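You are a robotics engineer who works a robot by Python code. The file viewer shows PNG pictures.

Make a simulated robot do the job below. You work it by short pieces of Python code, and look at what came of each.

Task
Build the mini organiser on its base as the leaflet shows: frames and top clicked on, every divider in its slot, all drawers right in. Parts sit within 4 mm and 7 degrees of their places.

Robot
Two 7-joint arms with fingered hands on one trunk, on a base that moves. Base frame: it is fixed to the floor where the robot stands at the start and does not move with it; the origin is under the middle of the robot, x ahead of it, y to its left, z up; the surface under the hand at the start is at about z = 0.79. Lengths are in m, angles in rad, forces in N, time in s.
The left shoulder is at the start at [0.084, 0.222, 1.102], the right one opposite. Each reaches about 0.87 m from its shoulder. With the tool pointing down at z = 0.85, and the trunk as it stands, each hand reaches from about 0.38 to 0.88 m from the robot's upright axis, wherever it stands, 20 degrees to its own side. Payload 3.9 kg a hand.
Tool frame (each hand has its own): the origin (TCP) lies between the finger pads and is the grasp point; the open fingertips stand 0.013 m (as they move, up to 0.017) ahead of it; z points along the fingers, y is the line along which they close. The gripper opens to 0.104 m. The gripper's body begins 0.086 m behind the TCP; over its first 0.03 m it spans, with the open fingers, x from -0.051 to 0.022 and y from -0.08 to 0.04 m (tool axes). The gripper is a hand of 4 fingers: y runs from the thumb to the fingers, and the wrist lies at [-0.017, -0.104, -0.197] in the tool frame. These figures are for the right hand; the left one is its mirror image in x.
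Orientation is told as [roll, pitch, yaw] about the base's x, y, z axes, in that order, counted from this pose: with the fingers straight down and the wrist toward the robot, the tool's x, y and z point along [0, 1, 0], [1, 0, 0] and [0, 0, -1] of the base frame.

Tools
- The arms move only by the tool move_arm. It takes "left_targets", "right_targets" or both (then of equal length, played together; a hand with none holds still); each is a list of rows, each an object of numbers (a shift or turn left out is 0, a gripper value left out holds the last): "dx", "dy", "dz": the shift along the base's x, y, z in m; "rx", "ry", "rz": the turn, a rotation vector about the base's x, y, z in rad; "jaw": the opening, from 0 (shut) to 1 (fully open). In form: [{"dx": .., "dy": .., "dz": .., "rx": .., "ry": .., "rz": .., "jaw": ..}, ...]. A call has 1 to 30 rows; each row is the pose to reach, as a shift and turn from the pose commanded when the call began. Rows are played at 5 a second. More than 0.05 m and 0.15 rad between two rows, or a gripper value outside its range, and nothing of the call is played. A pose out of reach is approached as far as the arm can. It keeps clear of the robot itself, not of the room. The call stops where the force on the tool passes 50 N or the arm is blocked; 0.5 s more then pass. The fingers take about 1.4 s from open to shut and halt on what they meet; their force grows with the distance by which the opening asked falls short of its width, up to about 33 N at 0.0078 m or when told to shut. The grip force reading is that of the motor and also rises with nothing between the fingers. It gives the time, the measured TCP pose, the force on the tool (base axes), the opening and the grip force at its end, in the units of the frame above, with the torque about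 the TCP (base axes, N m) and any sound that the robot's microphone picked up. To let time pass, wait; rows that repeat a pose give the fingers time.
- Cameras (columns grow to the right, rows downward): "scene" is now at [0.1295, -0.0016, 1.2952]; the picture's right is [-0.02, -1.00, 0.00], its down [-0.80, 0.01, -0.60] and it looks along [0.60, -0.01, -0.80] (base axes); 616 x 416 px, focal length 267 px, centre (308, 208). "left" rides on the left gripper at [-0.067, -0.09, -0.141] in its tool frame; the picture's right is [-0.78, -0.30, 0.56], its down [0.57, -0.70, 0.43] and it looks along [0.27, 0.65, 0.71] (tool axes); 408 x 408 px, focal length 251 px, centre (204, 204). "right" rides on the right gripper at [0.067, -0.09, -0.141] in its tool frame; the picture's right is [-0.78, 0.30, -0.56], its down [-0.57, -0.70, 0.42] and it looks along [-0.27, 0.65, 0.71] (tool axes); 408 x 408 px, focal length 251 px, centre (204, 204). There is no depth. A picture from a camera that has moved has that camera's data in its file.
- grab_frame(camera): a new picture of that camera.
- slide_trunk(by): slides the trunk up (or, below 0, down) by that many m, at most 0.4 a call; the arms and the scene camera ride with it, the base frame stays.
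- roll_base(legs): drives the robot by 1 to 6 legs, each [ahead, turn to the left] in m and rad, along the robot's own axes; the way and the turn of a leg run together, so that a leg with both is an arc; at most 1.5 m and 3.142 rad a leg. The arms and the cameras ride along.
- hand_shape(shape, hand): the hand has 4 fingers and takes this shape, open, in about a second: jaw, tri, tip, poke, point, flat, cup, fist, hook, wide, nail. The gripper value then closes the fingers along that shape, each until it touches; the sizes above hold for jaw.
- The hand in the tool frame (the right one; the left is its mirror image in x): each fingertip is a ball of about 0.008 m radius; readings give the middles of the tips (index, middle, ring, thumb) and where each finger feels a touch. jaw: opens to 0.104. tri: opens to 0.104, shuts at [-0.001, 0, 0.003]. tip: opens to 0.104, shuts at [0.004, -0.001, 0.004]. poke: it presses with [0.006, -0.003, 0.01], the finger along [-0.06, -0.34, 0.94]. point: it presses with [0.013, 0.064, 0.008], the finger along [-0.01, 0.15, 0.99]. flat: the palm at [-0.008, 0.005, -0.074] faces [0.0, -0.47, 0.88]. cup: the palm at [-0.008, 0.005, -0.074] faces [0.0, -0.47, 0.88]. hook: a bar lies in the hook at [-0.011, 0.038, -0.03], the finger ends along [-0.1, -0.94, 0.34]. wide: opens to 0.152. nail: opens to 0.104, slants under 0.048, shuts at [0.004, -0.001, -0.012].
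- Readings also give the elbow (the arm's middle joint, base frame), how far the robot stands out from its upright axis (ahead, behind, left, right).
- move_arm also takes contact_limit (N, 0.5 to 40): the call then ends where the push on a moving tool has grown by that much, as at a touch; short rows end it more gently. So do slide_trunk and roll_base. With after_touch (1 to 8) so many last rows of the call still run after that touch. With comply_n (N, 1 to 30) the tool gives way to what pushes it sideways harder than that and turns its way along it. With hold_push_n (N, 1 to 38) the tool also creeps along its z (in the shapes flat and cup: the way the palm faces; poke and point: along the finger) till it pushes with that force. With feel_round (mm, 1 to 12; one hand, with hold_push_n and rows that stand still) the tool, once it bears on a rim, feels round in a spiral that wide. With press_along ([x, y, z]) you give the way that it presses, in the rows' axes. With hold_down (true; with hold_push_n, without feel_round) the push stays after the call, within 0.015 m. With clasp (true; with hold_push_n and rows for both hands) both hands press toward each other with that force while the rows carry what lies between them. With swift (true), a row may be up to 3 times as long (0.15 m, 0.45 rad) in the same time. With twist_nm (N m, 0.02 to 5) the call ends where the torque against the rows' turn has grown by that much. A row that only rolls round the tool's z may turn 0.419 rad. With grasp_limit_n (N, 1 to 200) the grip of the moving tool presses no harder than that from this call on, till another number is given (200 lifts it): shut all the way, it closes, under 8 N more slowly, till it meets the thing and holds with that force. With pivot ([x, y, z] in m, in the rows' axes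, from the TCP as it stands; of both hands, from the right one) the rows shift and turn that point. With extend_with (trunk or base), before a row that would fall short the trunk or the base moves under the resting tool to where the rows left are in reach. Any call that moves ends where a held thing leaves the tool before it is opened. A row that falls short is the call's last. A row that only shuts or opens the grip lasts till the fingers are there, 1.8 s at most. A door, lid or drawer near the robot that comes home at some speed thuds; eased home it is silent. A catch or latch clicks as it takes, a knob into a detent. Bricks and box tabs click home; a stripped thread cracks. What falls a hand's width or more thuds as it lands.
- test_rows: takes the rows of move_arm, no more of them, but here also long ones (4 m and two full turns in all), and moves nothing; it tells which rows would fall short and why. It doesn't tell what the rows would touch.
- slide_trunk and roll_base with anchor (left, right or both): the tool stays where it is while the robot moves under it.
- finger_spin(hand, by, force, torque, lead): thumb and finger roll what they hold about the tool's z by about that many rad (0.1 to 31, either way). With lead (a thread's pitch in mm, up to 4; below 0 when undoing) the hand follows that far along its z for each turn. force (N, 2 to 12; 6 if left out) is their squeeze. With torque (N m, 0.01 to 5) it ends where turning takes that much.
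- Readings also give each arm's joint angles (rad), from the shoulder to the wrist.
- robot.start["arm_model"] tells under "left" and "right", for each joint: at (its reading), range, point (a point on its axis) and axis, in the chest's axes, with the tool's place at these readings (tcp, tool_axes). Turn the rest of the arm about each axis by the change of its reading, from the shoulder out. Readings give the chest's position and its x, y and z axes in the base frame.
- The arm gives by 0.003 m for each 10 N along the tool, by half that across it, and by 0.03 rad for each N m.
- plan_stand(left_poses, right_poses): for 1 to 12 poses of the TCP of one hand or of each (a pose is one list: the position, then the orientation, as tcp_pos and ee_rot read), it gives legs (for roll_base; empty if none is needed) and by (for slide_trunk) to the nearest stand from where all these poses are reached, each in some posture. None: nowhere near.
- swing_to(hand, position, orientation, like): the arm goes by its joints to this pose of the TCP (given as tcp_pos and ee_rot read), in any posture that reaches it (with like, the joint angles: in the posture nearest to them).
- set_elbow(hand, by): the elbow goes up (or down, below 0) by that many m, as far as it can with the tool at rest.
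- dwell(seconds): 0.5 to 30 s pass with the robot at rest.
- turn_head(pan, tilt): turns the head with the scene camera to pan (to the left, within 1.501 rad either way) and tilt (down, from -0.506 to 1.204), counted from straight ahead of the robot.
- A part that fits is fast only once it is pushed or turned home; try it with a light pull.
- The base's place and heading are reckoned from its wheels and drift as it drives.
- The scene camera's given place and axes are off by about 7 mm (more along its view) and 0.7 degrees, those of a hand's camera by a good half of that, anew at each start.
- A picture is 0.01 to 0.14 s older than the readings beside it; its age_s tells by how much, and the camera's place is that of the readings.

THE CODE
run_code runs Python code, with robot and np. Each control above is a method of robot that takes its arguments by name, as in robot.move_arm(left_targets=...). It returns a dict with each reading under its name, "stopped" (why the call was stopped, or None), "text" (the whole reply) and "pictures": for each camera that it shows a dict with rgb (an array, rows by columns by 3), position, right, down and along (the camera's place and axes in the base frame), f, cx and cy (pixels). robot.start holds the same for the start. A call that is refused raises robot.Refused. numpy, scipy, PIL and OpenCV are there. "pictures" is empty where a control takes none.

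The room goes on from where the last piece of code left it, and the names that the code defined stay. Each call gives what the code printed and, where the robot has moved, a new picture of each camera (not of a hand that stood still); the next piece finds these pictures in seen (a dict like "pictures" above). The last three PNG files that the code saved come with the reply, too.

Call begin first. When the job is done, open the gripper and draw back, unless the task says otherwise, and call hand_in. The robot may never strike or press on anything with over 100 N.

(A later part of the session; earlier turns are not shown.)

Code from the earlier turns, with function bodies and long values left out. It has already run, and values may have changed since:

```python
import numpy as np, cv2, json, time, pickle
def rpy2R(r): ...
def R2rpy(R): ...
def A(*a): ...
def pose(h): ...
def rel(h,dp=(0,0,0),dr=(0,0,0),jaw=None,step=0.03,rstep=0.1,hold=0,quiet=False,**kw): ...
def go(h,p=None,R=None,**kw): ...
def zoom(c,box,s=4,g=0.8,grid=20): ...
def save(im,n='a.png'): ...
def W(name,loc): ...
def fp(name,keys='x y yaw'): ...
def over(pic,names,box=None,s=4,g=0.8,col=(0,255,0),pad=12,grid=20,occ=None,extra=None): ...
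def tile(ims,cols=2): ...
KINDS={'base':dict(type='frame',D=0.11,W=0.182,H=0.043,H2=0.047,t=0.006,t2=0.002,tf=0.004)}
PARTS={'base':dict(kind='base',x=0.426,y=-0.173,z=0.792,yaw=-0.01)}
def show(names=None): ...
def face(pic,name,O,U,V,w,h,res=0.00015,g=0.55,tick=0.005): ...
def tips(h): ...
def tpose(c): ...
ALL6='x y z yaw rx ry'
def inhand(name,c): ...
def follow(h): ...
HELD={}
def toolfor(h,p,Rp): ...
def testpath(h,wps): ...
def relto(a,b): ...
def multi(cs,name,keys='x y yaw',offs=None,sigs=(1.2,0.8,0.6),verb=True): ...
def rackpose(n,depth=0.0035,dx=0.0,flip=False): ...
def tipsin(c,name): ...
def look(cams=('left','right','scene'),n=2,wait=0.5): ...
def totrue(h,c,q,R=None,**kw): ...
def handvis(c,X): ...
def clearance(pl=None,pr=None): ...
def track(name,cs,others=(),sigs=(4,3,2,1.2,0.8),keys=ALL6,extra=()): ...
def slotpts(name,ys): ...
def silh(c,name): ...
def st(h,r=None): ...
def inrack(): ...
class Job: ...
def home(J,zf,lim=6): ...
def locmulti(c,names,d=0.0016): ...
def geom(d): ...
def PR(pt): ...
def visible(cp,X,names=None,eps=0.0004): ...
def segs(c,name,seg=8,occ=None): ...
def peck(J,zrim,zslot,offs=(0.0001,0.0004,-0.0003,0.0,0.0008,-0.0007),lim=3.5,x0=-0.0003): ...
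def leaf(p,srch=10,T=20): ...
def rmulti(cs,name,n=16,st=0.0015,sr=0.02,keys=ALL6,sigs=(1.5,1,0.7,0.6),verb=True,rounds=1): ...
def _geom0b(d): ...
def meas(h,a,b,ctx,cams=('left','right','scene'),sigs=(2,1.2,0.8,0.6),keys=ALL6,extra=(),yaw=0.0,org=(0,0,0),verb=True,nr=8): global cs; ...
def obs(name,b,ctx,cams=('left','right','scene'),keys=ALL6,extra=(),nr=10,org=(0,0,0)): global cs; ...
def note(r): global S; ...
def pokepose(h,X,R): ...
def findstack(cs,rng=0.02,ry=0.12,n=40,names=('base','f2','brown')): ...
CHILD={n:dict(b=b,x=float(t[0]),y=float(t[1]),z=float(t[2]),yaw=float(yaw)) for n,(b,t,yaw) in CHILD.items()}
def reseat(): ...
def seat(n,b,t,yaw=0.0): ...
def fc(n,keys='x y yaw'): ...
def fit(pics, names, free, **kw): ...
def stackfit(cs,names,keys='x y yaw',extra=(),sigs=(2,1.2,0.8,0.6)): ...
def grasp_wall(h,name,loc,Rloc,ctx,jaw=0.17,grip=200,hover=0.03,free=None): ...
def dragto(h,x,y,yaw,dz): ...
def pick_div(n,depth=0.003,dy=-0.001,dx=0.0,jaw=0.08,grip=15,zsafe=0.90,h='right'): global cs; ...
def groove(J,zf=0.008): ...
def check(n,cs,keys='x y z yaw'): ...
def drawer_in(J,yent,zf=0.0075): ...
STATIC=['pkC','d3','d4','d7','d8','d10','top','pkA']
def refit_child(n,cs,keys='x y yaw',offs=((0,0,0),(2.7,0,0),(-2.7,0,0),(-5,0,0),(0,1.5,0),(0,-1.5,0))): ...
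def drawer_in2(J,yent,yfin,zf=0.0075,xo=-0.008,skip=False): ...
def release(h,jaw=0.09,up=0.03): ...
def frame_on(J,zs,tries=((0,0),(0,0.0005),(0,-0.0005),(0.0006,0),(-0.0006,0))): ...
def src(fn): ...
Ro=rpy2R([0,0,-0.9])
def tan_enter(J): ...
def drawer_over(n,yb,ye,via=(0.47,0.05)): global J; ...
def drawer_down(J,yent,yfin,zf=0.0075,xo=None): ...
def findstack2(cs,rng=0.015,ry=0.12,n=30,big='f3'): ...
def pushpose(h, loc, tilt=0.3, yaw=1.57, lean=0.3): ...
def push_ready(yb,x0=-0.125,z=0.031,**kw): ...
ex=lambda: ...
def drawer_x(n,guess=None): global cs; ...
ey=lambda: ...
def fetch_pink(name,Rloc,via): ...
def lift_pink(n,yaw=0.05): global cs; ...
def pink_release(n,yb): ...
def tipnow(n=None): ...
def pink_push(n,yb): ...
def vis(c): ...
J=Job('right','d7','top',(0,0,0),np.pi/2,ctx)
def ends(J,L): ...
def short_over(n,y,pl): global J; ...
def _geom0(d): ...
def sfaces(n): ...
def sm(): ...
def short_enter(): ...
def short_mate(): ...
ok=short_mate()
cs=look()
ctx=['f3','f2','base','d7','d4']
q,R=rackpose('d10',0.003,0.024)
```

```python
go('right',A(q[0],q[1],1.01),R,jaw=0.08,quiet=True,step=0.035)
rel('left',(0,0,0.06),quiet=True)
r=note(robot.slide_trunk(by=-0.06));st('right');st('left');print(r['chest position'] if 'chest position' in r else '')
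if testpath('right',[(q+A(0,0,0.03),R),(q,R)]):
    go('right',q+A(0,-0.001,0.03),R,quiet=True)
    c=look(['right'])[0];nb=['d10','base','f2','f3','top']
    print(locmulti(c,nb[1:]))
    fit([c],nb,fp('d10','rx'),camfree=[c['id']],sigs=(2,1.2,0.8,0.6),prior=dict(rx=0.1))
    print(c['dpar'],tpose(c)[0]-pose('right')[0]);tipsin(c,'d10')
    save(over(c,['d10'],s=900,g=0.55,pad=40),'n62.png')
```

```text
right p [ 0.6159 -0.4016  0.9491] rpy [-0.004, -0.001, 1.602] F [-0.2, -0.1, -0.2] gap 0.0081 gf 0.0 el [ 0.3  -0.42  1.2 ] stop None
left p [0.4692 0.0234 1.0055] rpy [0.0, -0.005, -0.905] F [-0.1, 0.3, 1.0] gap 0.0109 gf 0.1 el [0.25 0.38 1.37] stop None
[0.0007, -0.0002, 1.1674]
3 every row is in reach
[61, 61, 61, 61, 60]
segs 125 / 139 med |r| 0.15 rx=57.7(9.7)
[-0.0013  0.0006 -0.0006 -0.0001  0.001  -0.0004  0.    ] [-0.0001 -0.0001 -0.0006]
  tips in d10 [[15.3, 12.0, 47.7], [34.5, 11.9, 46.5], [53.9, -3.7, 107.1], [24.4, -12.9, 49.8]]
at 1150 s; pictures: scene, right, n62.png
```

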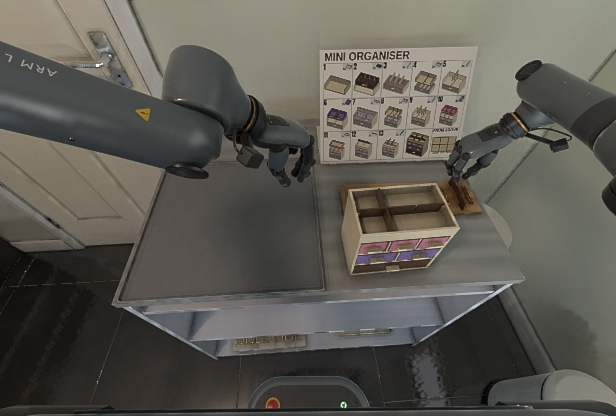

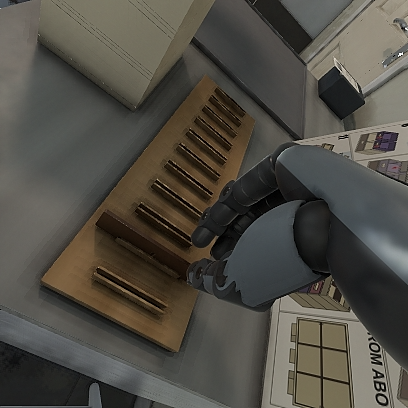

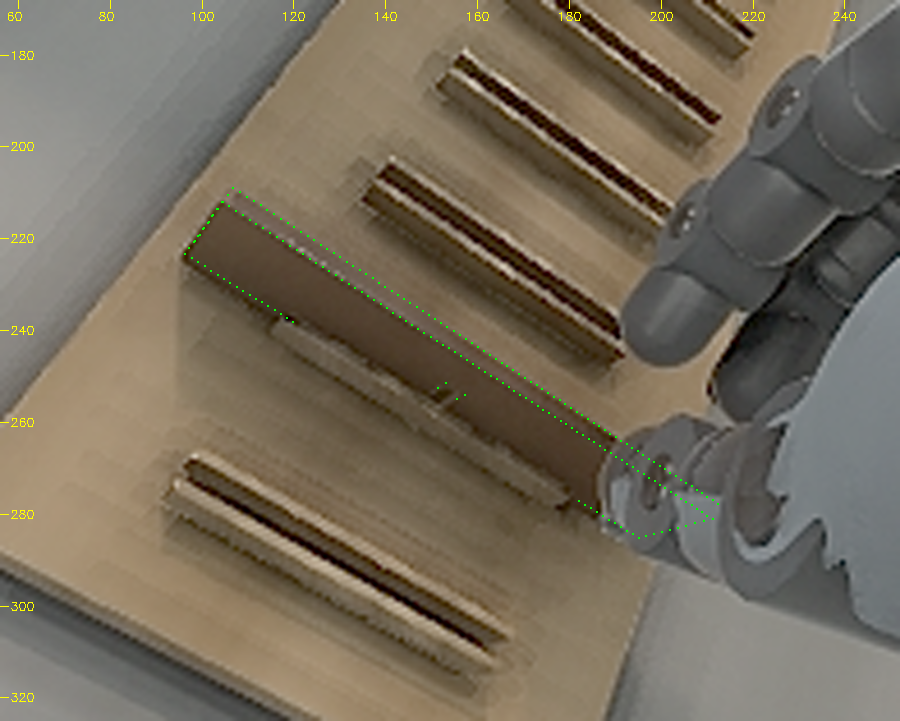

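```python
n='d10';h='right'
top=W(n,(0.024,0,KINDS['ds']['H']-0.006));q[:2]=top[:2]
totrue(h,c,q+A(0,-0.001,0.022),R)
r=rel(h,(0,0,-0.022),step=0.003,contact_limit=3)
if not r['stopped']:
    r=rel(h,jaw=0,hold=1,grasp_limit_n=15,quiet=True);tips(h)
    c=look([h],wait=0.5)[0];locmulti(c,nb[1:]);inhand(n,c)
    r=rel(h,(0,0,0.018),step=0.003,contact_limit=5)
    if not r['stopped']:
        rel(h,(0,0,0.042),step=0.01,quiet=True)
        p,R=pose('right');go('right',A(p[0],p[1]+0.02,1.0),R,quiet=True);go('right',A(0.60,-0.215,1.01),R,quiet=True)
        cs=look();follow('right')
        for c in cs[:2]: locmulti(c,['top']+ctx)
        rmulti(cs,n,n=20,st=0.002,sr=0.04,sigs=(4,2.5,1.2,0.8,0.6),rounds=2);inhand(n,cs[1]);show([n])
        save(tile([over(c,[n],s=640,g=0.55,pad=20) for c in cs],3),'n63.png')
```

```text
right p [ 0.6162 -0.402   0.8229] rpy [0.003, -0.002, 1.602] F [0.3, -0.5, 0.1] gap 0.0081 gf 0.0 el [ 0.33 -0.38  1.13] stop None
  tips [[0.0066, 0.0069, 0.004], [-0.0111, 0.007, 0.003], [-0.0298, -0.0072, -0.0575], [-0.0002, -0.0066, 0.0031]] [('right_touch', [[0.0079, 0.0019, 0.0034], [-0.0119, 0.0024, 0.0034], None, [-0.0006, -0.0014, 0.003]])]
  in hand [23.1  0.1 21.1] [   42.   -47. -1570.]
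right p [ 0.6158 -0.4018  0.8417] rpy [0.005, -0.002, 1.602] F [-0.9, 0.6, -0.5] gap 0.0 gf 15.0 el [ 0.32 -0.39  1.14] stop None
  rmulti d10 [(51, (0.0, 0.0, 0.0)), (51, (-0.0, 0.0, -0.0)), (51, (-0.0, 0.0, -0.0)), (51, (-0.0, 0.0, -0.0)), (51, (-0.0, 0.0, -0.0))]
  in hand [22.9 -2.4 20.6] [  -75.    52. -1572.]
d10 x=576.8 y=-218.2 z=988.2 yaw=39.8 rx=-82.2 ry=-7.4
at 1162 s; pictures: scene, right, n63.png
```

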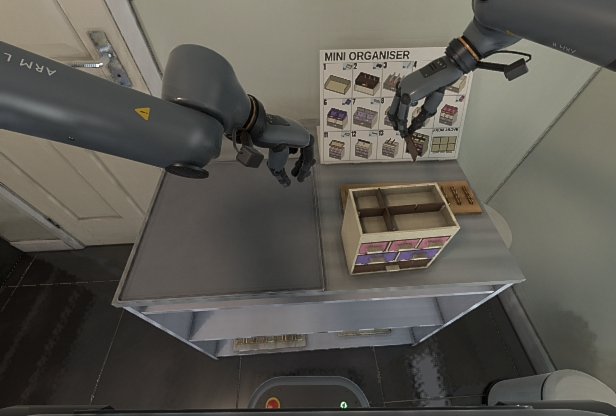

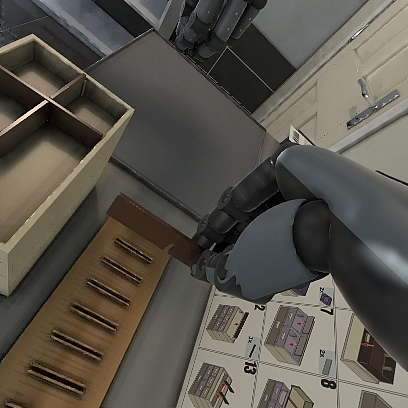

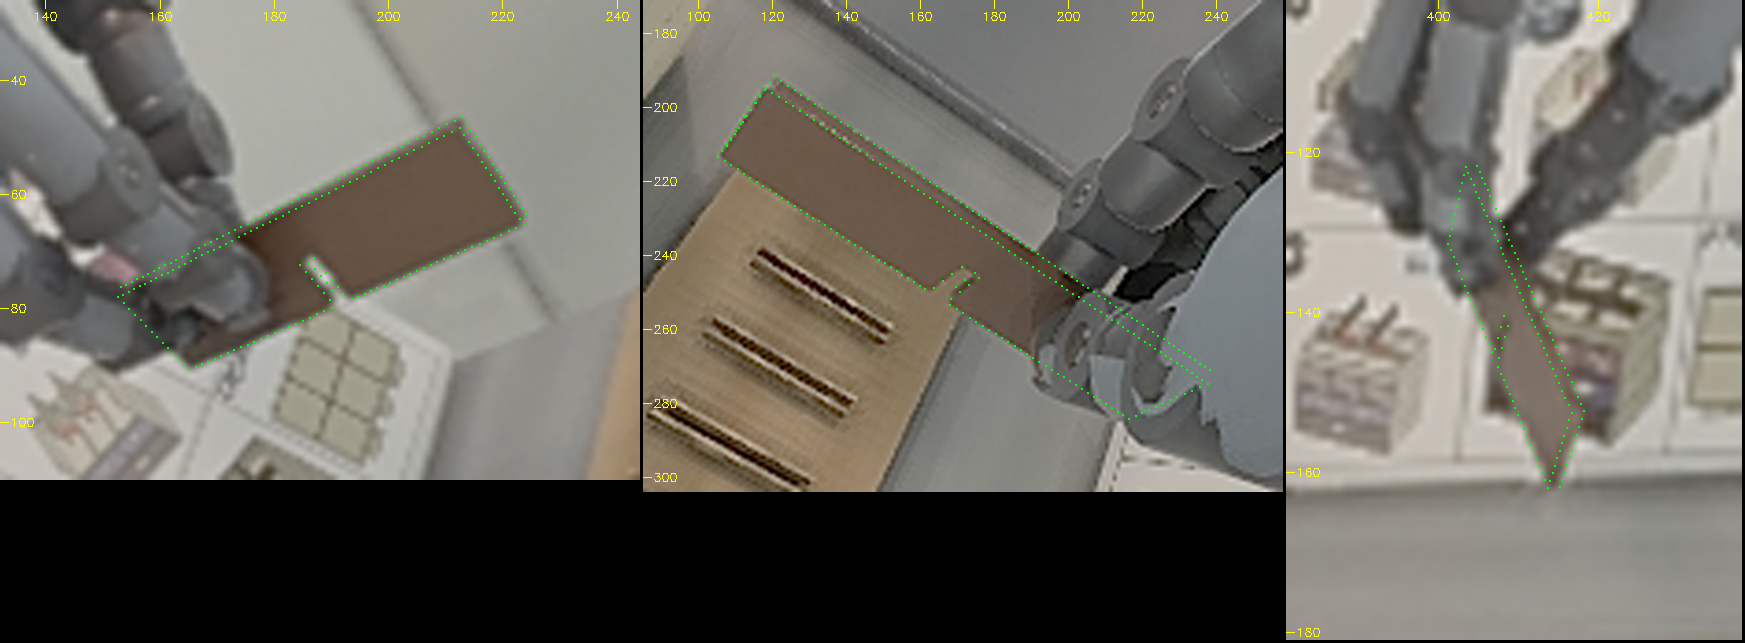

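```python
def short_over(n,y,pl):
    global J
    J=Job('right',n,'top',(0,y,0),0.0,ctx);Rp=PR(PARTS['top'])
    w2=toolfor('right',W('top',(0,y,0.055)),Rp);w3=toolfor('right',W('top',(0,y,0.006)),Rp)
    print(w2[0],R2rpy(w2[1]),clearance((pl,Ro),w2),clearance((pl,Ro),w3))
    if not (testpath('right',[w2,w3]) and testpath('left',[(pl,Ro)])): return False
    go('left',pl,Ro,quiet=True);go('right',*w2,step=0.02,rstep=0.07,quiet=True);follow('right')
    J.m(sigs=(2,1.2,0.8,0.6),nr=0);J.to((0,0,0.042));J.m(nr=0);return True
if short_over('d10',-0.0292,A(0.47,-0.03,1.01)):
    save(tile(sfaces('d10')+[over(c,['d10','d7'],s=900,g=0.55,pad=10) for c in cs[:2]],2),'n64.png')
```

```text
[ 0.4598 -0.2072  1.0046] [ 0.0144 -0.0808  1.6618] 0.09727190158929525 0.09771816966497984
4 every row is in reach
1 every row is in reach
  d10/top t [-1.54  1.43 55.14] r [-1. 10.  8.] | hand [22.7 -2.7 20.2] | sc 65/84 F [0.21, -0.29, 0.26]
  d10/top t [-0.06 -0.14 42.2 ] r [-6.  1. -2.] | hand [23.1 -2.6 20.5] | sc 54/77 F [0.14, 0.22, -0.2]
at 1166 s; pictures: scene, right, left, n64.png
```

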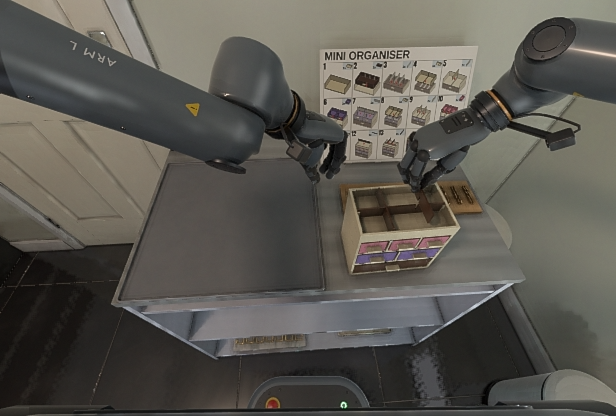

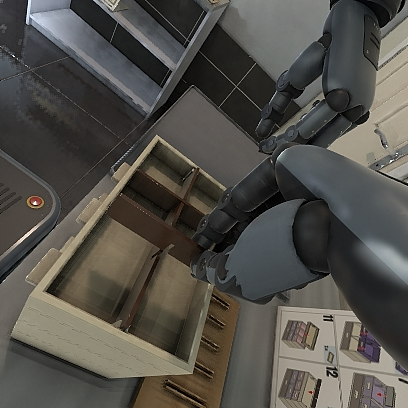

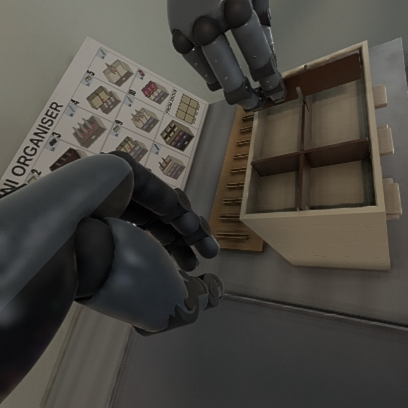

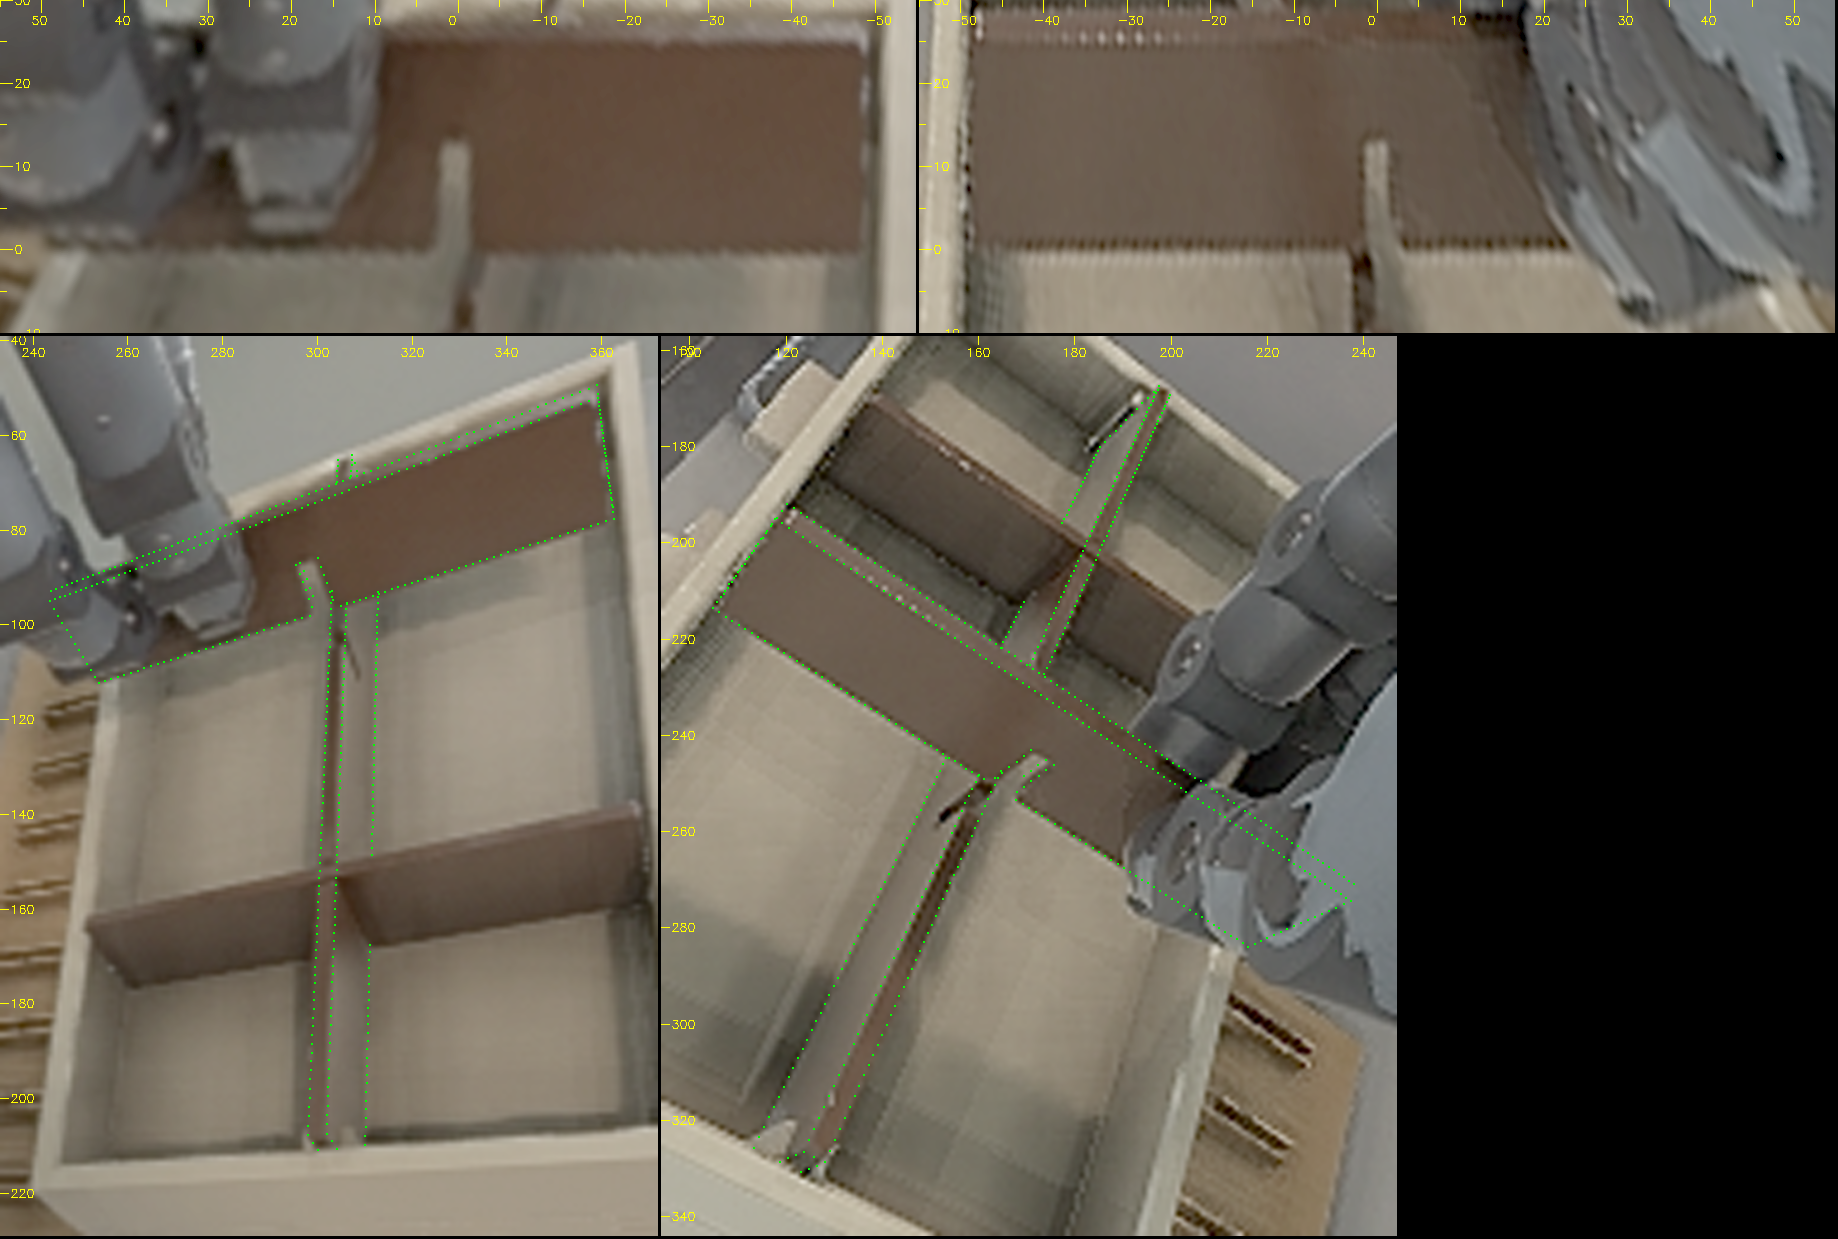

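```python
ok=short_enter();print(ok)
if ok:
    ok=short_mate();print(ok)
    if ok: res=rel('right',(0,0,0.004-J.t[2]),contact_limit=3.5,step=0.001);sm()
save(tile([over(c,['d10'],s=900,g=0.55,pad=30) for c in cs[:2]],2),'n65.png')
```

```text
d10/top t [ 0.36 -0.71 34.36] r [10. -0. -4.] | hand [23.2 -2.4 21.1] | sc 50/74 F [-0.05, 0.05, -0.06]
  d10/top t [ 0.93 -0.34 35.11] r [ 1. -7.  5.] | hand [23.1 -2.4 21.2] | sc 55/78 F [-0.01, 0.11, 0.12]
  d10/top t [-0.23  0.01 34.99] r [ 1.  4. -2.] | hand [23.1 -2.4 21.2] | sc 57/80 F [0.18, 0.16, -0.49]
right p [ 0.4615 -0.208   0.975 ] rpy [0.009, -0.081, 1.651] F [-1.0, -1.0, 0.4] gap 0.0 gf 15.0 el [ 0.19 -0.48  1.25] stop None
  d10/top t [-0.32 -0.97 24.29] r [5. 6. 0.] | hand [23.2 -2.5 21. ] | sc 58/75 F [-0.37, 0.41, -0.1]
True
  d10/top t [-0.34  0.04 23.75] r [-1.  3. -9.] | hand [23.4 -2.3 20.9] | sc 55/73 F [-0.51, 0.22, 0.05]
right p [ 0.4608 -0.2062  0.9701] rpy [0.007, -0.073, 1.652] F [0.6, -0.2, 1.6] gap 0.0 gf 15.5 el [ 0.19 -0.48  1.25] stop stopped in row 6 (right hand): the force on the tool changed by as much as 
  d10/top t [-0.06  1.42 21.49] r [-1. 36. -6.] | hand [23.4 -2.6 19.4] | sc 52/73 F [-0.26, 0.0, 1.66]
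  d10/top t [-0.69  1.56 26.6 ] r [ 11.  32. -34.] | hand [22.9 -2.3 20.3] | sc 46/74 F [-0.38, -0.12, 0.07]
  d10/top t [ 0.42  0.2  23.38] r [ 23. -13.  30.] | hand [22.8 -1.7 20.5] | sc 50/70 F [-0.73, 0.11, 0.06]
  d10/top t [ 0.28  0.31 23.47] r [  5. -14.  10.] | hand [22.7 -1.8 20.3] | sc 52/71 F [-0.05, -0.01, 0.23]
  d10/top t [-0.52 -1.83 23.32] r [-4.  2. -4.] | hand [22.8 -1.9 20.3] | sc 54/73 F [-0.17, -0.02, -0.01]
  d10/top t [ 0.29  0.53 23.25] r [ 2. -2. -3.] | hand [22.4 -1.7 20.4] | sc 53/73 F [0.22, 0.4, -0.17]
right p [ 0.4608 -0.2079  0.9651] rpy [0.001, -0.04, 1.647] F [-0.9, -0.7, -0.3] gap 0.0 gf 14.7 el [ 0.19 -0.48  1.25] stop stopped in row 8 (right hand): the force on the tool changed by as much as 
  d10/top t [ 0.56 -1.57 16.15] r [-32.   8.  -4.] | hand [22.5 -2.8 20.1] | sc 55/70 F [-0.62, 0.13, -0.31]
  d10/top t [ 0.44 -1.04 22.56] r [-32.   8. -10.] | hand [22.9 -2.2 21. ] | sc 52/71 F [-0.08, 0.44, -0.22]
  d10/top t [ 0.31  1.14 23.6 ] r [-3. -6. -3.] | hand [22.8 -2.6 20.2] | sc 60/77 F [0.1, 0.06, -0.47]
  d10/top t [-0.24 -0.91 23.53] r [-2. -0. 14.] | hand [22.8 -2.4 21. ] | sc 57/73 F [-0.43, 0.27, -0.14]
  d10/top t [ 0.01  1.07 23.64] r [-4.  3. -2.] | hand [23.1 -2.8 20.3] | sc 53/69 F [0.01, -0.14, -0.58]
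  d10/top t [-0.15  0.97 23.54] r [-1.  1. -1.] | hand [23.2 -2.7 20.3] | sc 53/72 F [-0.27, 0.2, 0.38]
right p [ 0.4598 -0.2076  0.9656] rpy [-0.003, -0.073, 1.652] F [0.1, 0.3, 0.4] gap 0.0 gf 15.1 el [ 0.19 -0.48  1.25] stop None
  d10/top t [-0.45  0.27 15.63] r [-4. -2. -1.] | hand [22.9 -2.7 20.5] | sc 50/64 F [-0.09, -0.16, 0.13]
True
right p [ 0.4603 -0.2077  0.9578] rpy [-0.003, -0.073, 1.652] F [0.6, 0.6, 1.3] gap 0.0 gf 15.2 el [ 0.19 -0.48  1.24] stop stopped in row 11 (right hand): the force on the tool changed by as much as
  d10/top t [-0.2   0.17  8.8 ] r [-8. -9. -5.] | hand [23.2 -3.  20.1] | sc 48/68 F [0.32, 0.01, 1.16]
at 1197 s; pictures: scene, right, n65.png
```

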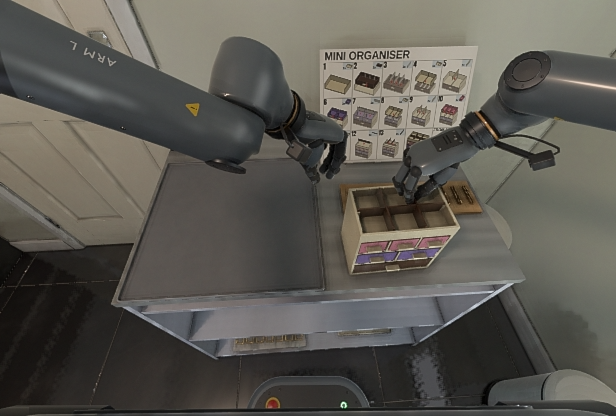

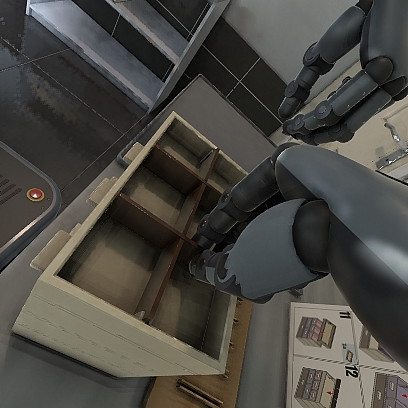

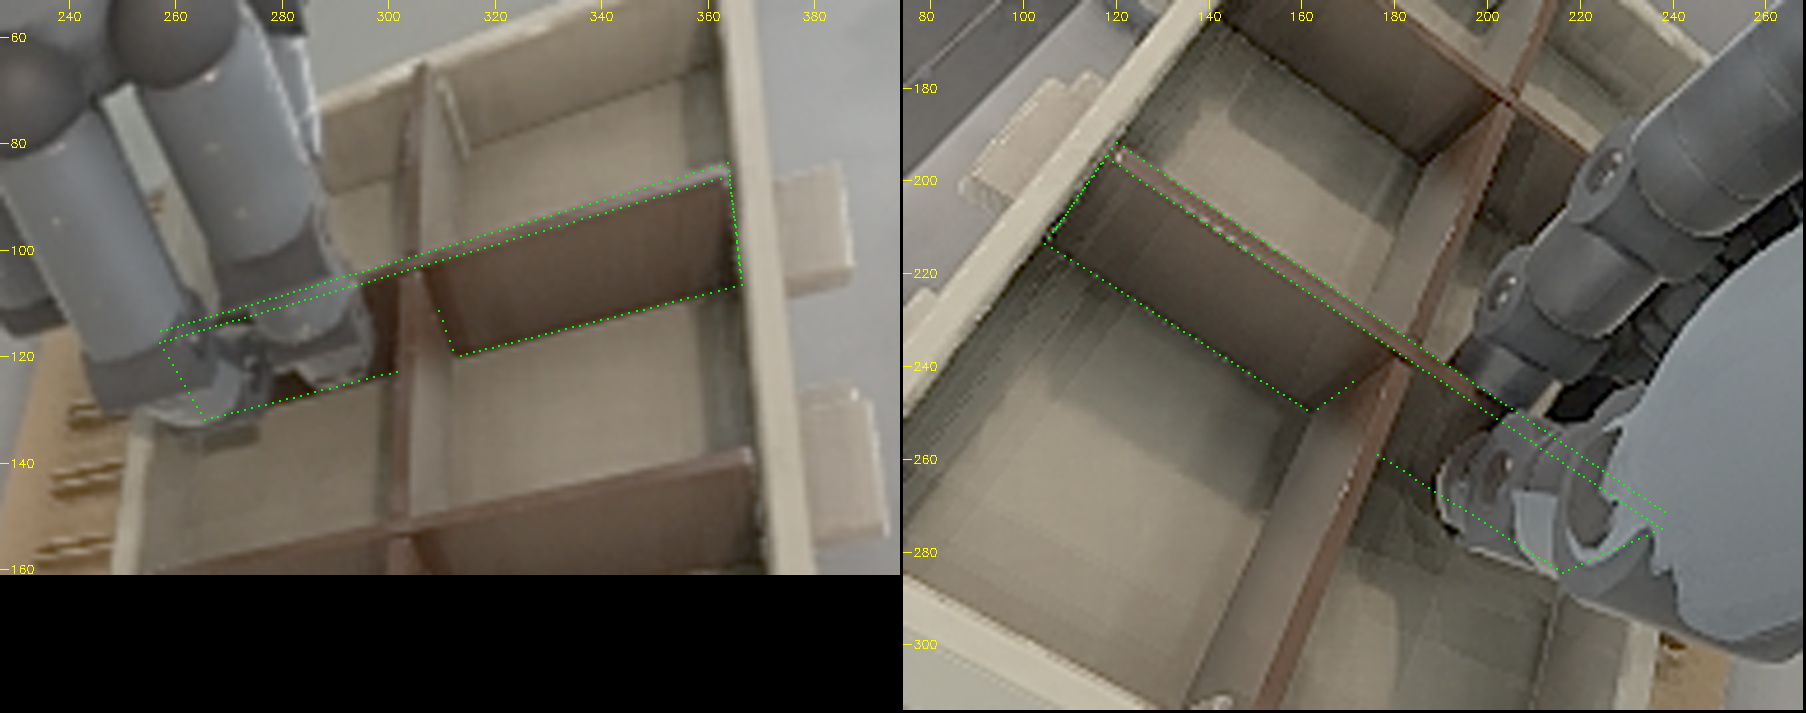

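```python
rel('right',jaw=0.09,hold=2,quiet=True);HELD.pop('right',None);tips('right')
rel('right',(0,0,0.02),step=0.003,quiet=True);rel('right',(0,0,0.03),quiet=True)
seat('d10','top',(0,-0.0292,0.008))
go('right',A(0.53,-0.30,1.02),rpy2R([0,0,1.6]),quiet=True)
cs=look()
for c in cs[:2]: locmulti(c,['top']+ctx)
stackfit(cs,['base','f2','f3','top'],sigs=(1.5,1,0.7));show(['base'])
for n in('d10','d4','d7'): check(n,cs,ALL6)
save(tile([over(c,['d4','d10','d7'],s=640,g=0.55,pad=30) for c in cs],3),'n66.png');reseat()
```

```text
tips [[0.0081, 0.013, 0.004], [-0.0109, 0.0124, 0.0041], [-0.03, -0.0078, -0.0543], [-0.0017, -0.0141, 0.0025]] []
segs 686 / 679 med |r| 0.17 x=434.0(0.2) y=-181.0(0.2) yaw=90.3(1.0)
base x=434.0 y=-181.0 z=790.4 yaw=90.3 rx=0.0 ry=0.0
segs 81 / 88 med |r| 0.11 x=435.7(0.3) y=-209.7(0.3) z=938.1(0.1) yaw=90.3(4.8) rx=2.4(12.5) ry=-0.1(5.0)
  d10 in top: t [ -0.91 -28.71   8.95] r [ 2.4 -0.1 -0. ]
segs 81 / 84 med |r| 0.08 x=431.6(0.3) y=-150.9(0.2) z=938.1(0.2) yaw=99.6(5.0) rx=3.2(11.3) ry=0.2(6.0)
  d4 in top: t [ 0.34 30.23  8.88] r [3.2 0.2 9.3]
segs 85 / 89 med |r| 0.11 x=433.9(0.2) y=-178.0(1.5) z=937.9(0.5) yaw=1658.3(2.6) rx=-4.4(9.2) ry=1.0(10.3)
  d7 in top: t [0.15 3.04 8.71] r [  -4.2   -2.6 1568. ]
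at 1203 s; pictures: scene, right, n66.png
```

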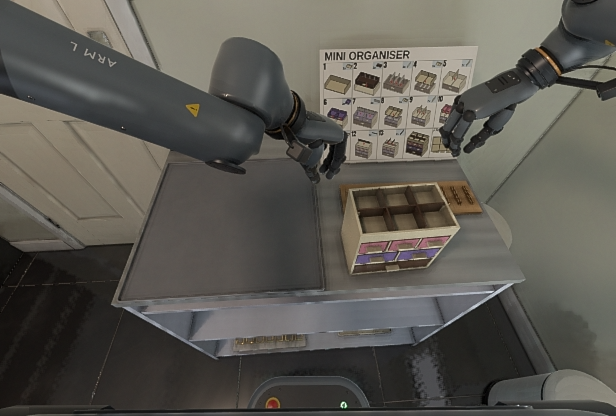

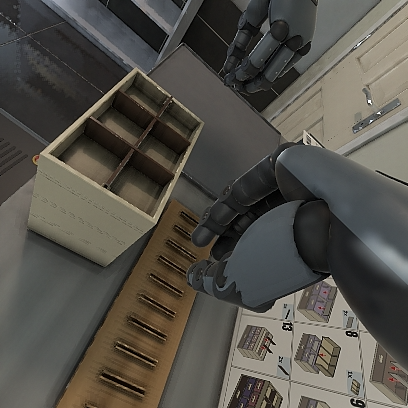

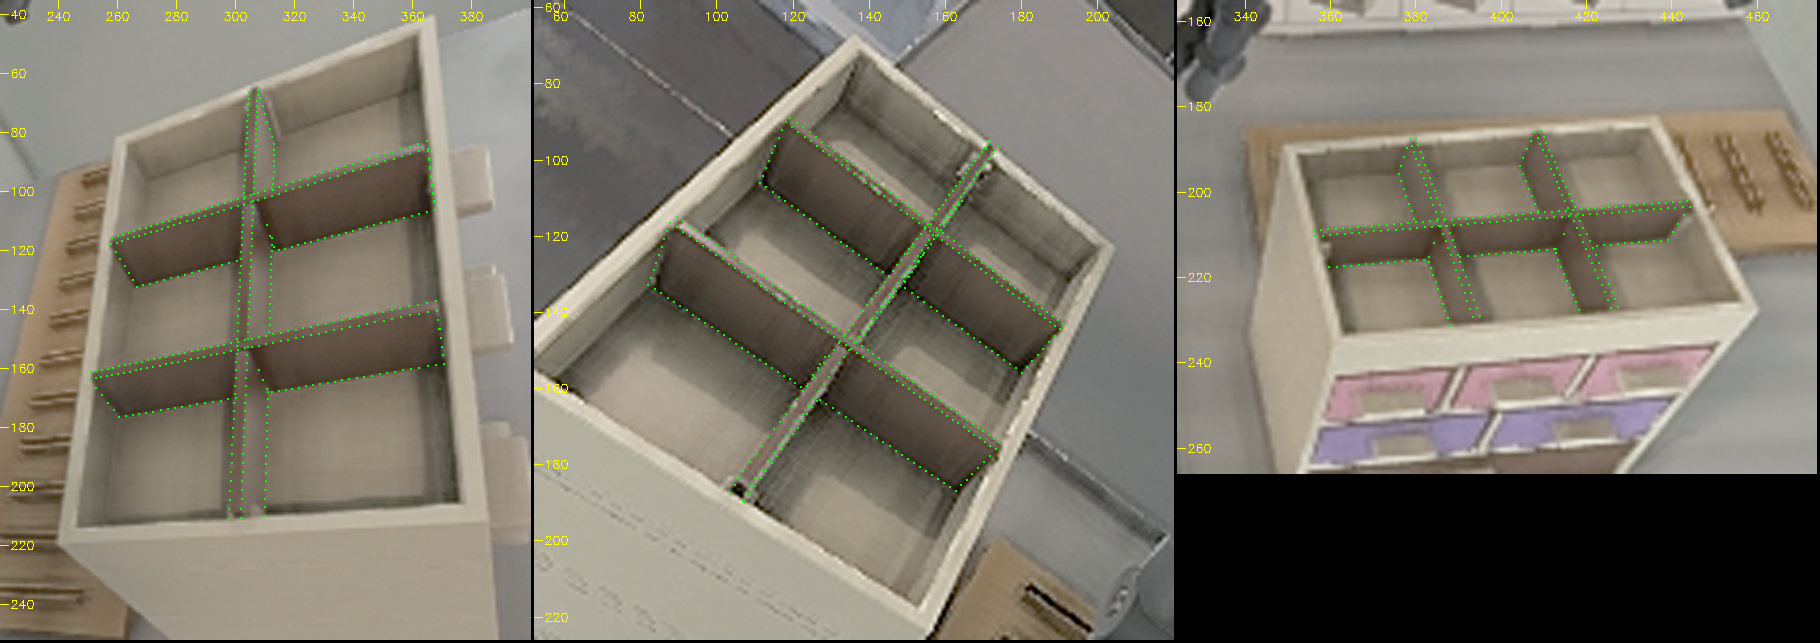

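```python
p0,R=pushpose('left',(-0.125,0.10,0.05),yaw=1.3)
print(p0)
if testpath('left',[(A(0.36,0.0,1.03),R),(p0+A(0,0,0.09),R),(p0,R)]):
    go('left',A(0.36,0.0,1.03),R,quiet=True);go('left',p0+A(0,0,0.09),R,quiet=True);go('left',p0,R,step=0.01,contact_limit=3)
    cs=look()
    for c in cs[:2]: locmulti(c,['top','f3','f2','base'])
    stackfit(cs,['base','f2','f3','top'],sigs=(1.5,1,0.7));show(['base'])
    for n in('brown','puA','puB','pkA','pkB','pkC'):
        d=CHILD.pop(n);multi(cs,n,'x y',offs=[(0,0,0),(1.5,0,0),(-1.5,0,0),(-4,0,0)],verb=False);relto(n,d['b']);CHILD[n]=d
    im=face(cs[0],'base',(-0.0551,0.1,0.18),(0,-1,0),(0,0,-1),0.2,0.19,res=0.0002)
    save(tile([im,over(cs[0],['brown','puA','puB','pkA','pkB','pkC'],s=900,g=0.55,pad=10)],2),'n67.png')
```

```text
[ 0.3048 -0.0899  0.9379]
7 left hand would fall short: row 3, 4, 5, 6, 7 (row 3: joint 3, 4 at its end (1 is at the shoulder); short by 0.031 m and 0.157 rad; another posture of the arm reaches the last pose; with extend_with the robot looks for a place from which the rows are in reach)
at 1203 s; pictures: scene
```

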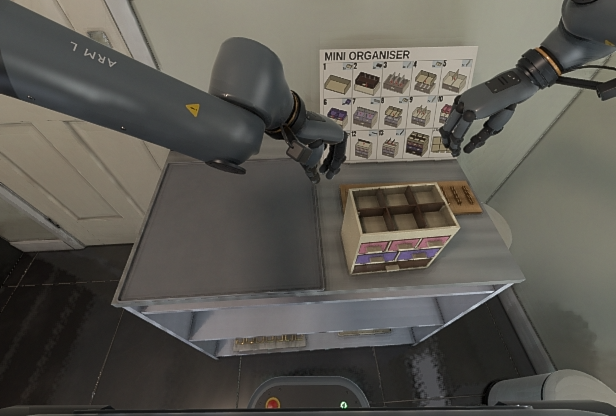

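```python
r=note(robot.slide_trunk(by=0.06));st('right');st('left')
done=False
for loc,yw,tl in (((-0.125,0.10,0.05),1.3,0.3),((-0.11,0.13,0.05),1.3,0.2),((-0.10,0.16,0.03),1.3,0.1)):
    p0,R=pushpose('left',loc,yaw=yw,tilt=tl);print(p0)
    if testpath('left',[(A(0.38,0.0,1.03),R),(p0+A(0,0,0.09),R),(p0,R)]): done=True;break
if done:
    go('left',A(0.38,0.0,1.03),R,quiet=True);go('left',p0+A(0,0,0.09),R,quiet=True);go('left',p0,R,step=0.01,contact_limit=3)
    cs=look()
    for c in cs[:2]: locmulti(c,['top','f3','f2','base'])
    stackfit(cs,['base','f2','f3','top'],sigs=(1.5,1,0.7));show(['base'])
    for n in('brown','puA','puB','pkA','pkB','pkC'):
        d=CHILD.pop(n);multi(cs,n,'x y',offs=[(0,0,0),(1.5,0,0),(-1.5,0,0),(-4,0,0)],verb=False);relto(n,d['b']);CHILD[n]=d
    im=face(cs[0],'base',(-0.0551,0.1,0.18),(0,-1,0),(0,0,-1),0.2,0.19,res=0.0002)
    save(tile([im,over(cs[0],['brown','puA','puB','pkA','pkB','pkC'],s=900,g=0.55,pad=10)],2),'n67.png')
```

```text
right p [ 0.5294 -0.3011  1.0783] rpy [-0.004, -0.002, 1.607] F [-0.6, 1.1, -0.2] gap 0.0081 gf 0.1 el [ 0.21 -0.47  1.31] stop None
left p [ 0.4689 -0.0294  1.069 ] rpy [-0.001, 0.0, -0.899] F [-0.1, -0.2, 0.1] gap 0.0109 gf 0.2 el [0.28 0.34 1.43] stop None
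[ 0.3048 -0.0899  0.9379]
7 left hand would fall short: row 4, 5 (row 4: joint 3, 4 at its end (1 is at the shoulder); short by 0.019 m and 0.0 rad; another posture of the arm reaches the last pose; with extend_with the robot looks for a place from which the rows are in reach)
[ 0.3175 -0.0586  0.9374]
7 left hand would fall short: row 5 (row 5: joint 3, 4 at its end (1 is at the shoulder); short by 0.028 m and 0.0 rad; another posture of the arm reaches the last pose; with extend_with the robot looks for a place from which the rows are in reach)
[ 0.3251 -0.0278  0.9169]
6 every row is in reach
left p [ 0.3235 -0.0272  0.9158] rpy [0.106, -0.325, -1.239] F [0.2, -0.2, -0.3] gap 0.0109 gf 0.0 el [0.34 0.36 1.31] stop None
segs 443 / 463 med |r| 0.21 x=434.4(0.2) y=-181.3(0.2) yaw=91.2(1.6)
base x=434.4 y=-181.3 z=790.4 yaw=91.2 rx=0.0 ry=0.0
  brown in base: t [-1.45 -0.47  7.  ] r [0. 0. 0.]
  puA in f2: t [ -2.16 -45.     7.41] r [0.  0.  1.4]
  puB in f2: t [-2.43 41.63  7.02] r [ 0.  0. -2.]
  pkA in f3: t [ -1.6  -57.31   7.4 ] r [ 0.   0.  -2.2]
  pkB in f3: t [-1.59 -1.48  7.4 ] r [0.  0.  3.6]
  pkC in f3: t [-1.81 56.02  7.4 ] r [0.  0.  0.5]
at 1211 s; pictures: scene, right, left, n67.png
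```

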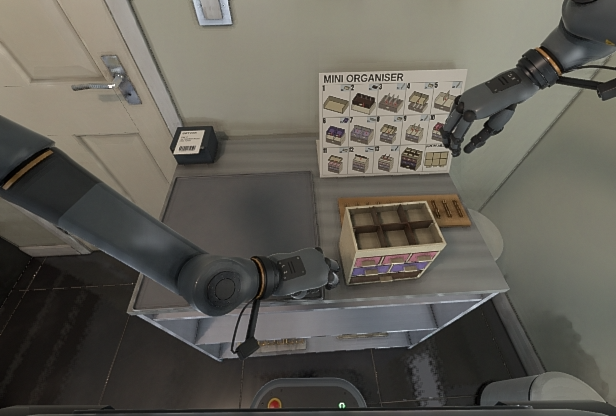

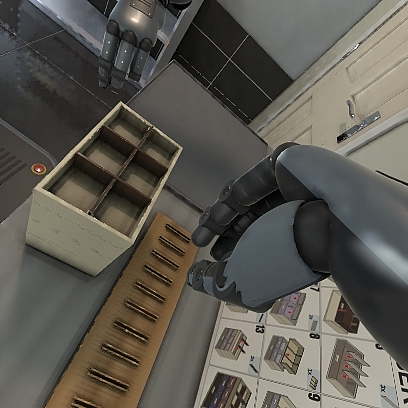

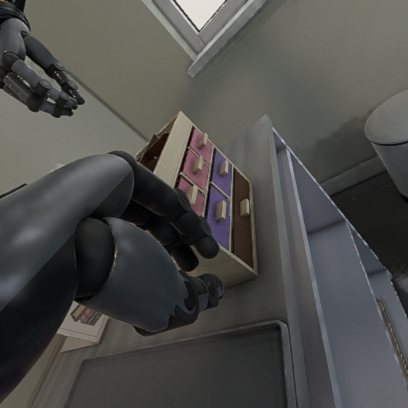

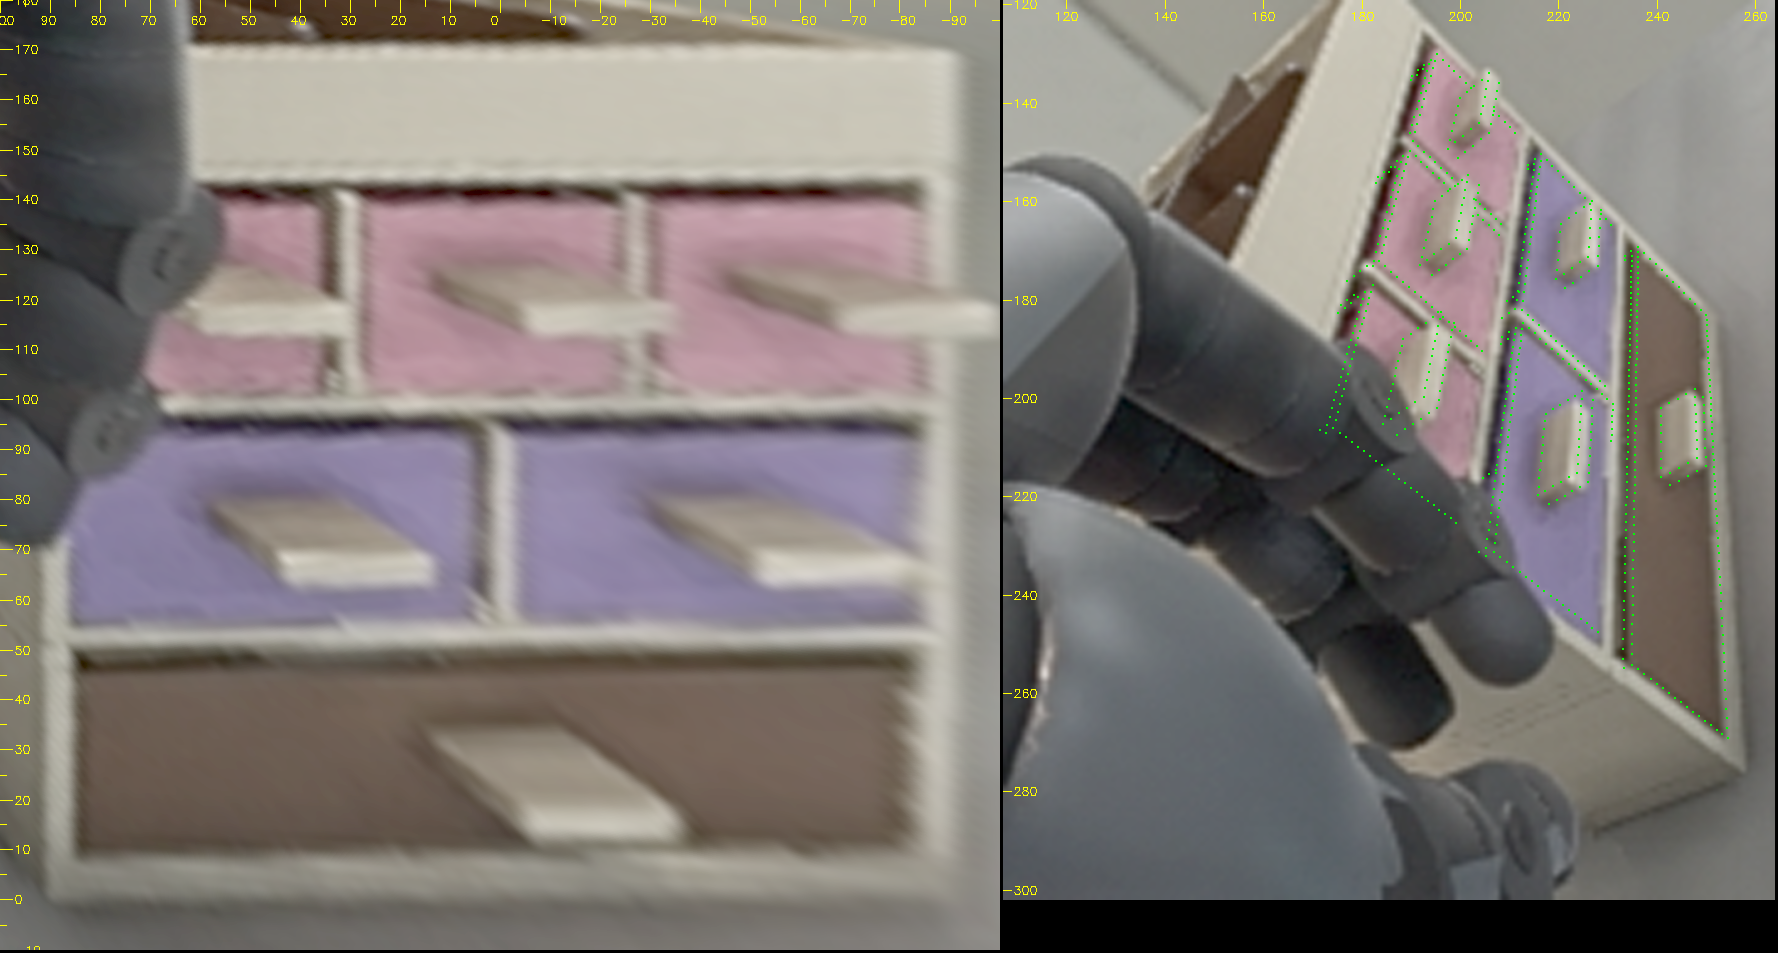

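```python
p,R=pose('left')
if testpath('left',[(A(0.38,0.02,1.0),R),(A(0.48,0.16,1.05),Ro)]):
    go('left',A(0.38,0.02,1.0),R,quiet=True);go('left',A(0.48,0.16,1.05),Ro,quiet=True)
Rr=rpy2R([0,0,1.3])
if testpath('right',[(A(0.52,-0.44,1.08),Rr)]): go('right',A(0.52,-0.44,1.08),Rr,quiet=True)
rel('left',jaw=1.0,hold=3);rel('right',jaw=1.0,hold=3)
cs=look()
for c in cs[:2]: locmulti(c,['top','f3','f2','base'])
stackfit(cs,['base','f2','f3','top'],sigs=(1.5,1,0.7));show(['base'])
save(zoom(cs[2],(300,60,500,310),s=4,g=0.7,grid=0),'n68.png')
```

```text
5 every row is in reach
3 every row is in reach
left p [0.4811 0.1596 1.0518] rpy [-0.001, -0.005, -0.9] F [-0.8, -0.3, 0.1] gap 0.0966 gf 0.0 el [0.19 0.46 1.36] stop None
right p [ 0.5205 -0.4395  1.0802] rpy [0.005, 0.0, 1.299] F [1.0, -0.6, 0.0] gap 0.0947 gf 0.2 el [ 0.17 -0.49  1.31] stop None
segs 584 / 460 med |r| 0.11 x=434.1(0.2) y=-181.2(0.2) yaw=89.9(1.7)
base x=434.1 y=-181.2 z=790.4 yaw=89.9 rx=0.0 ry=0.0
at 1229 s; pictures: scene, right, left, n68.png
```

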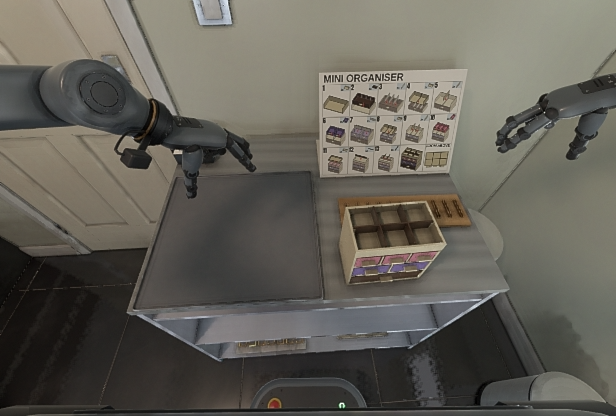

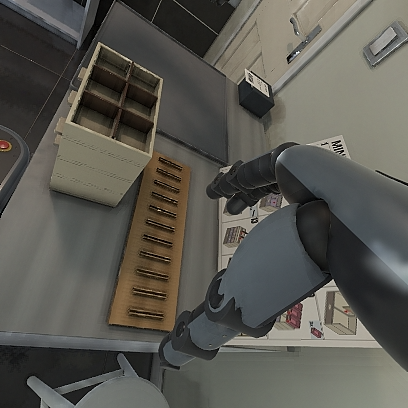

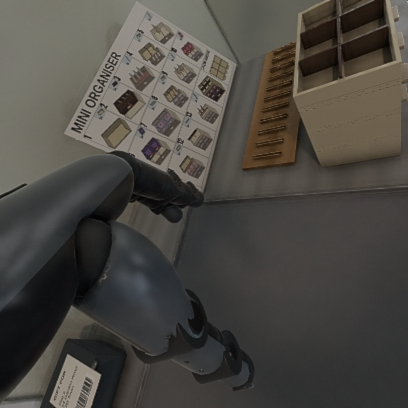

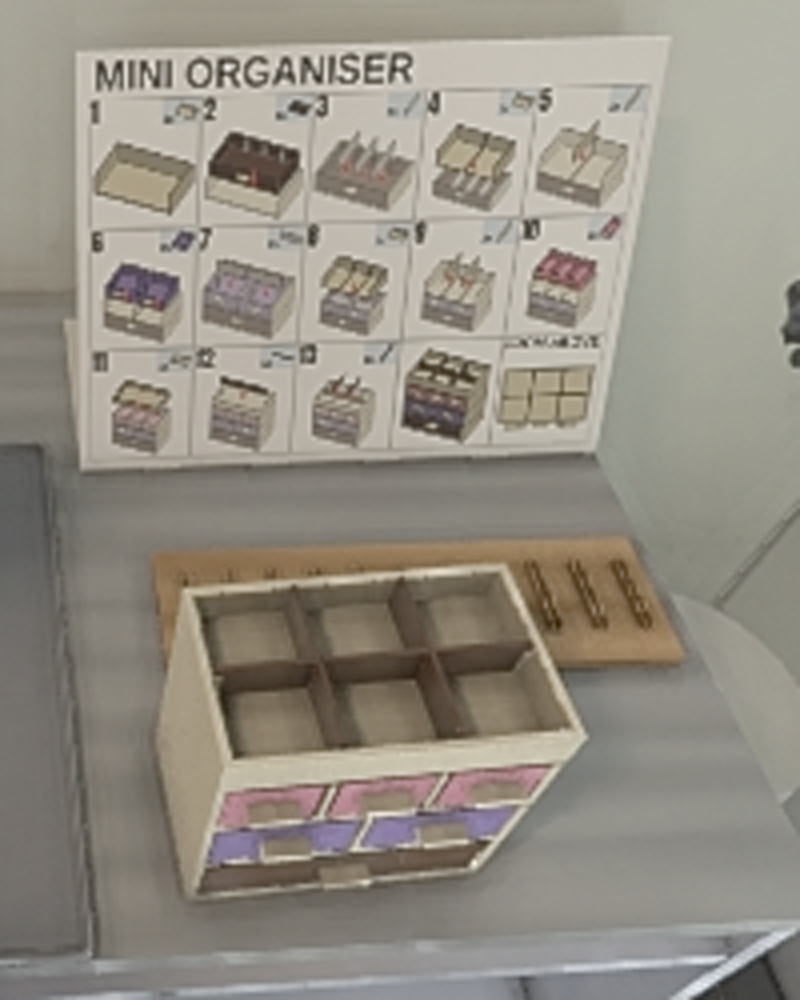

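Request:
hand_in()

```text
Handed in.
```

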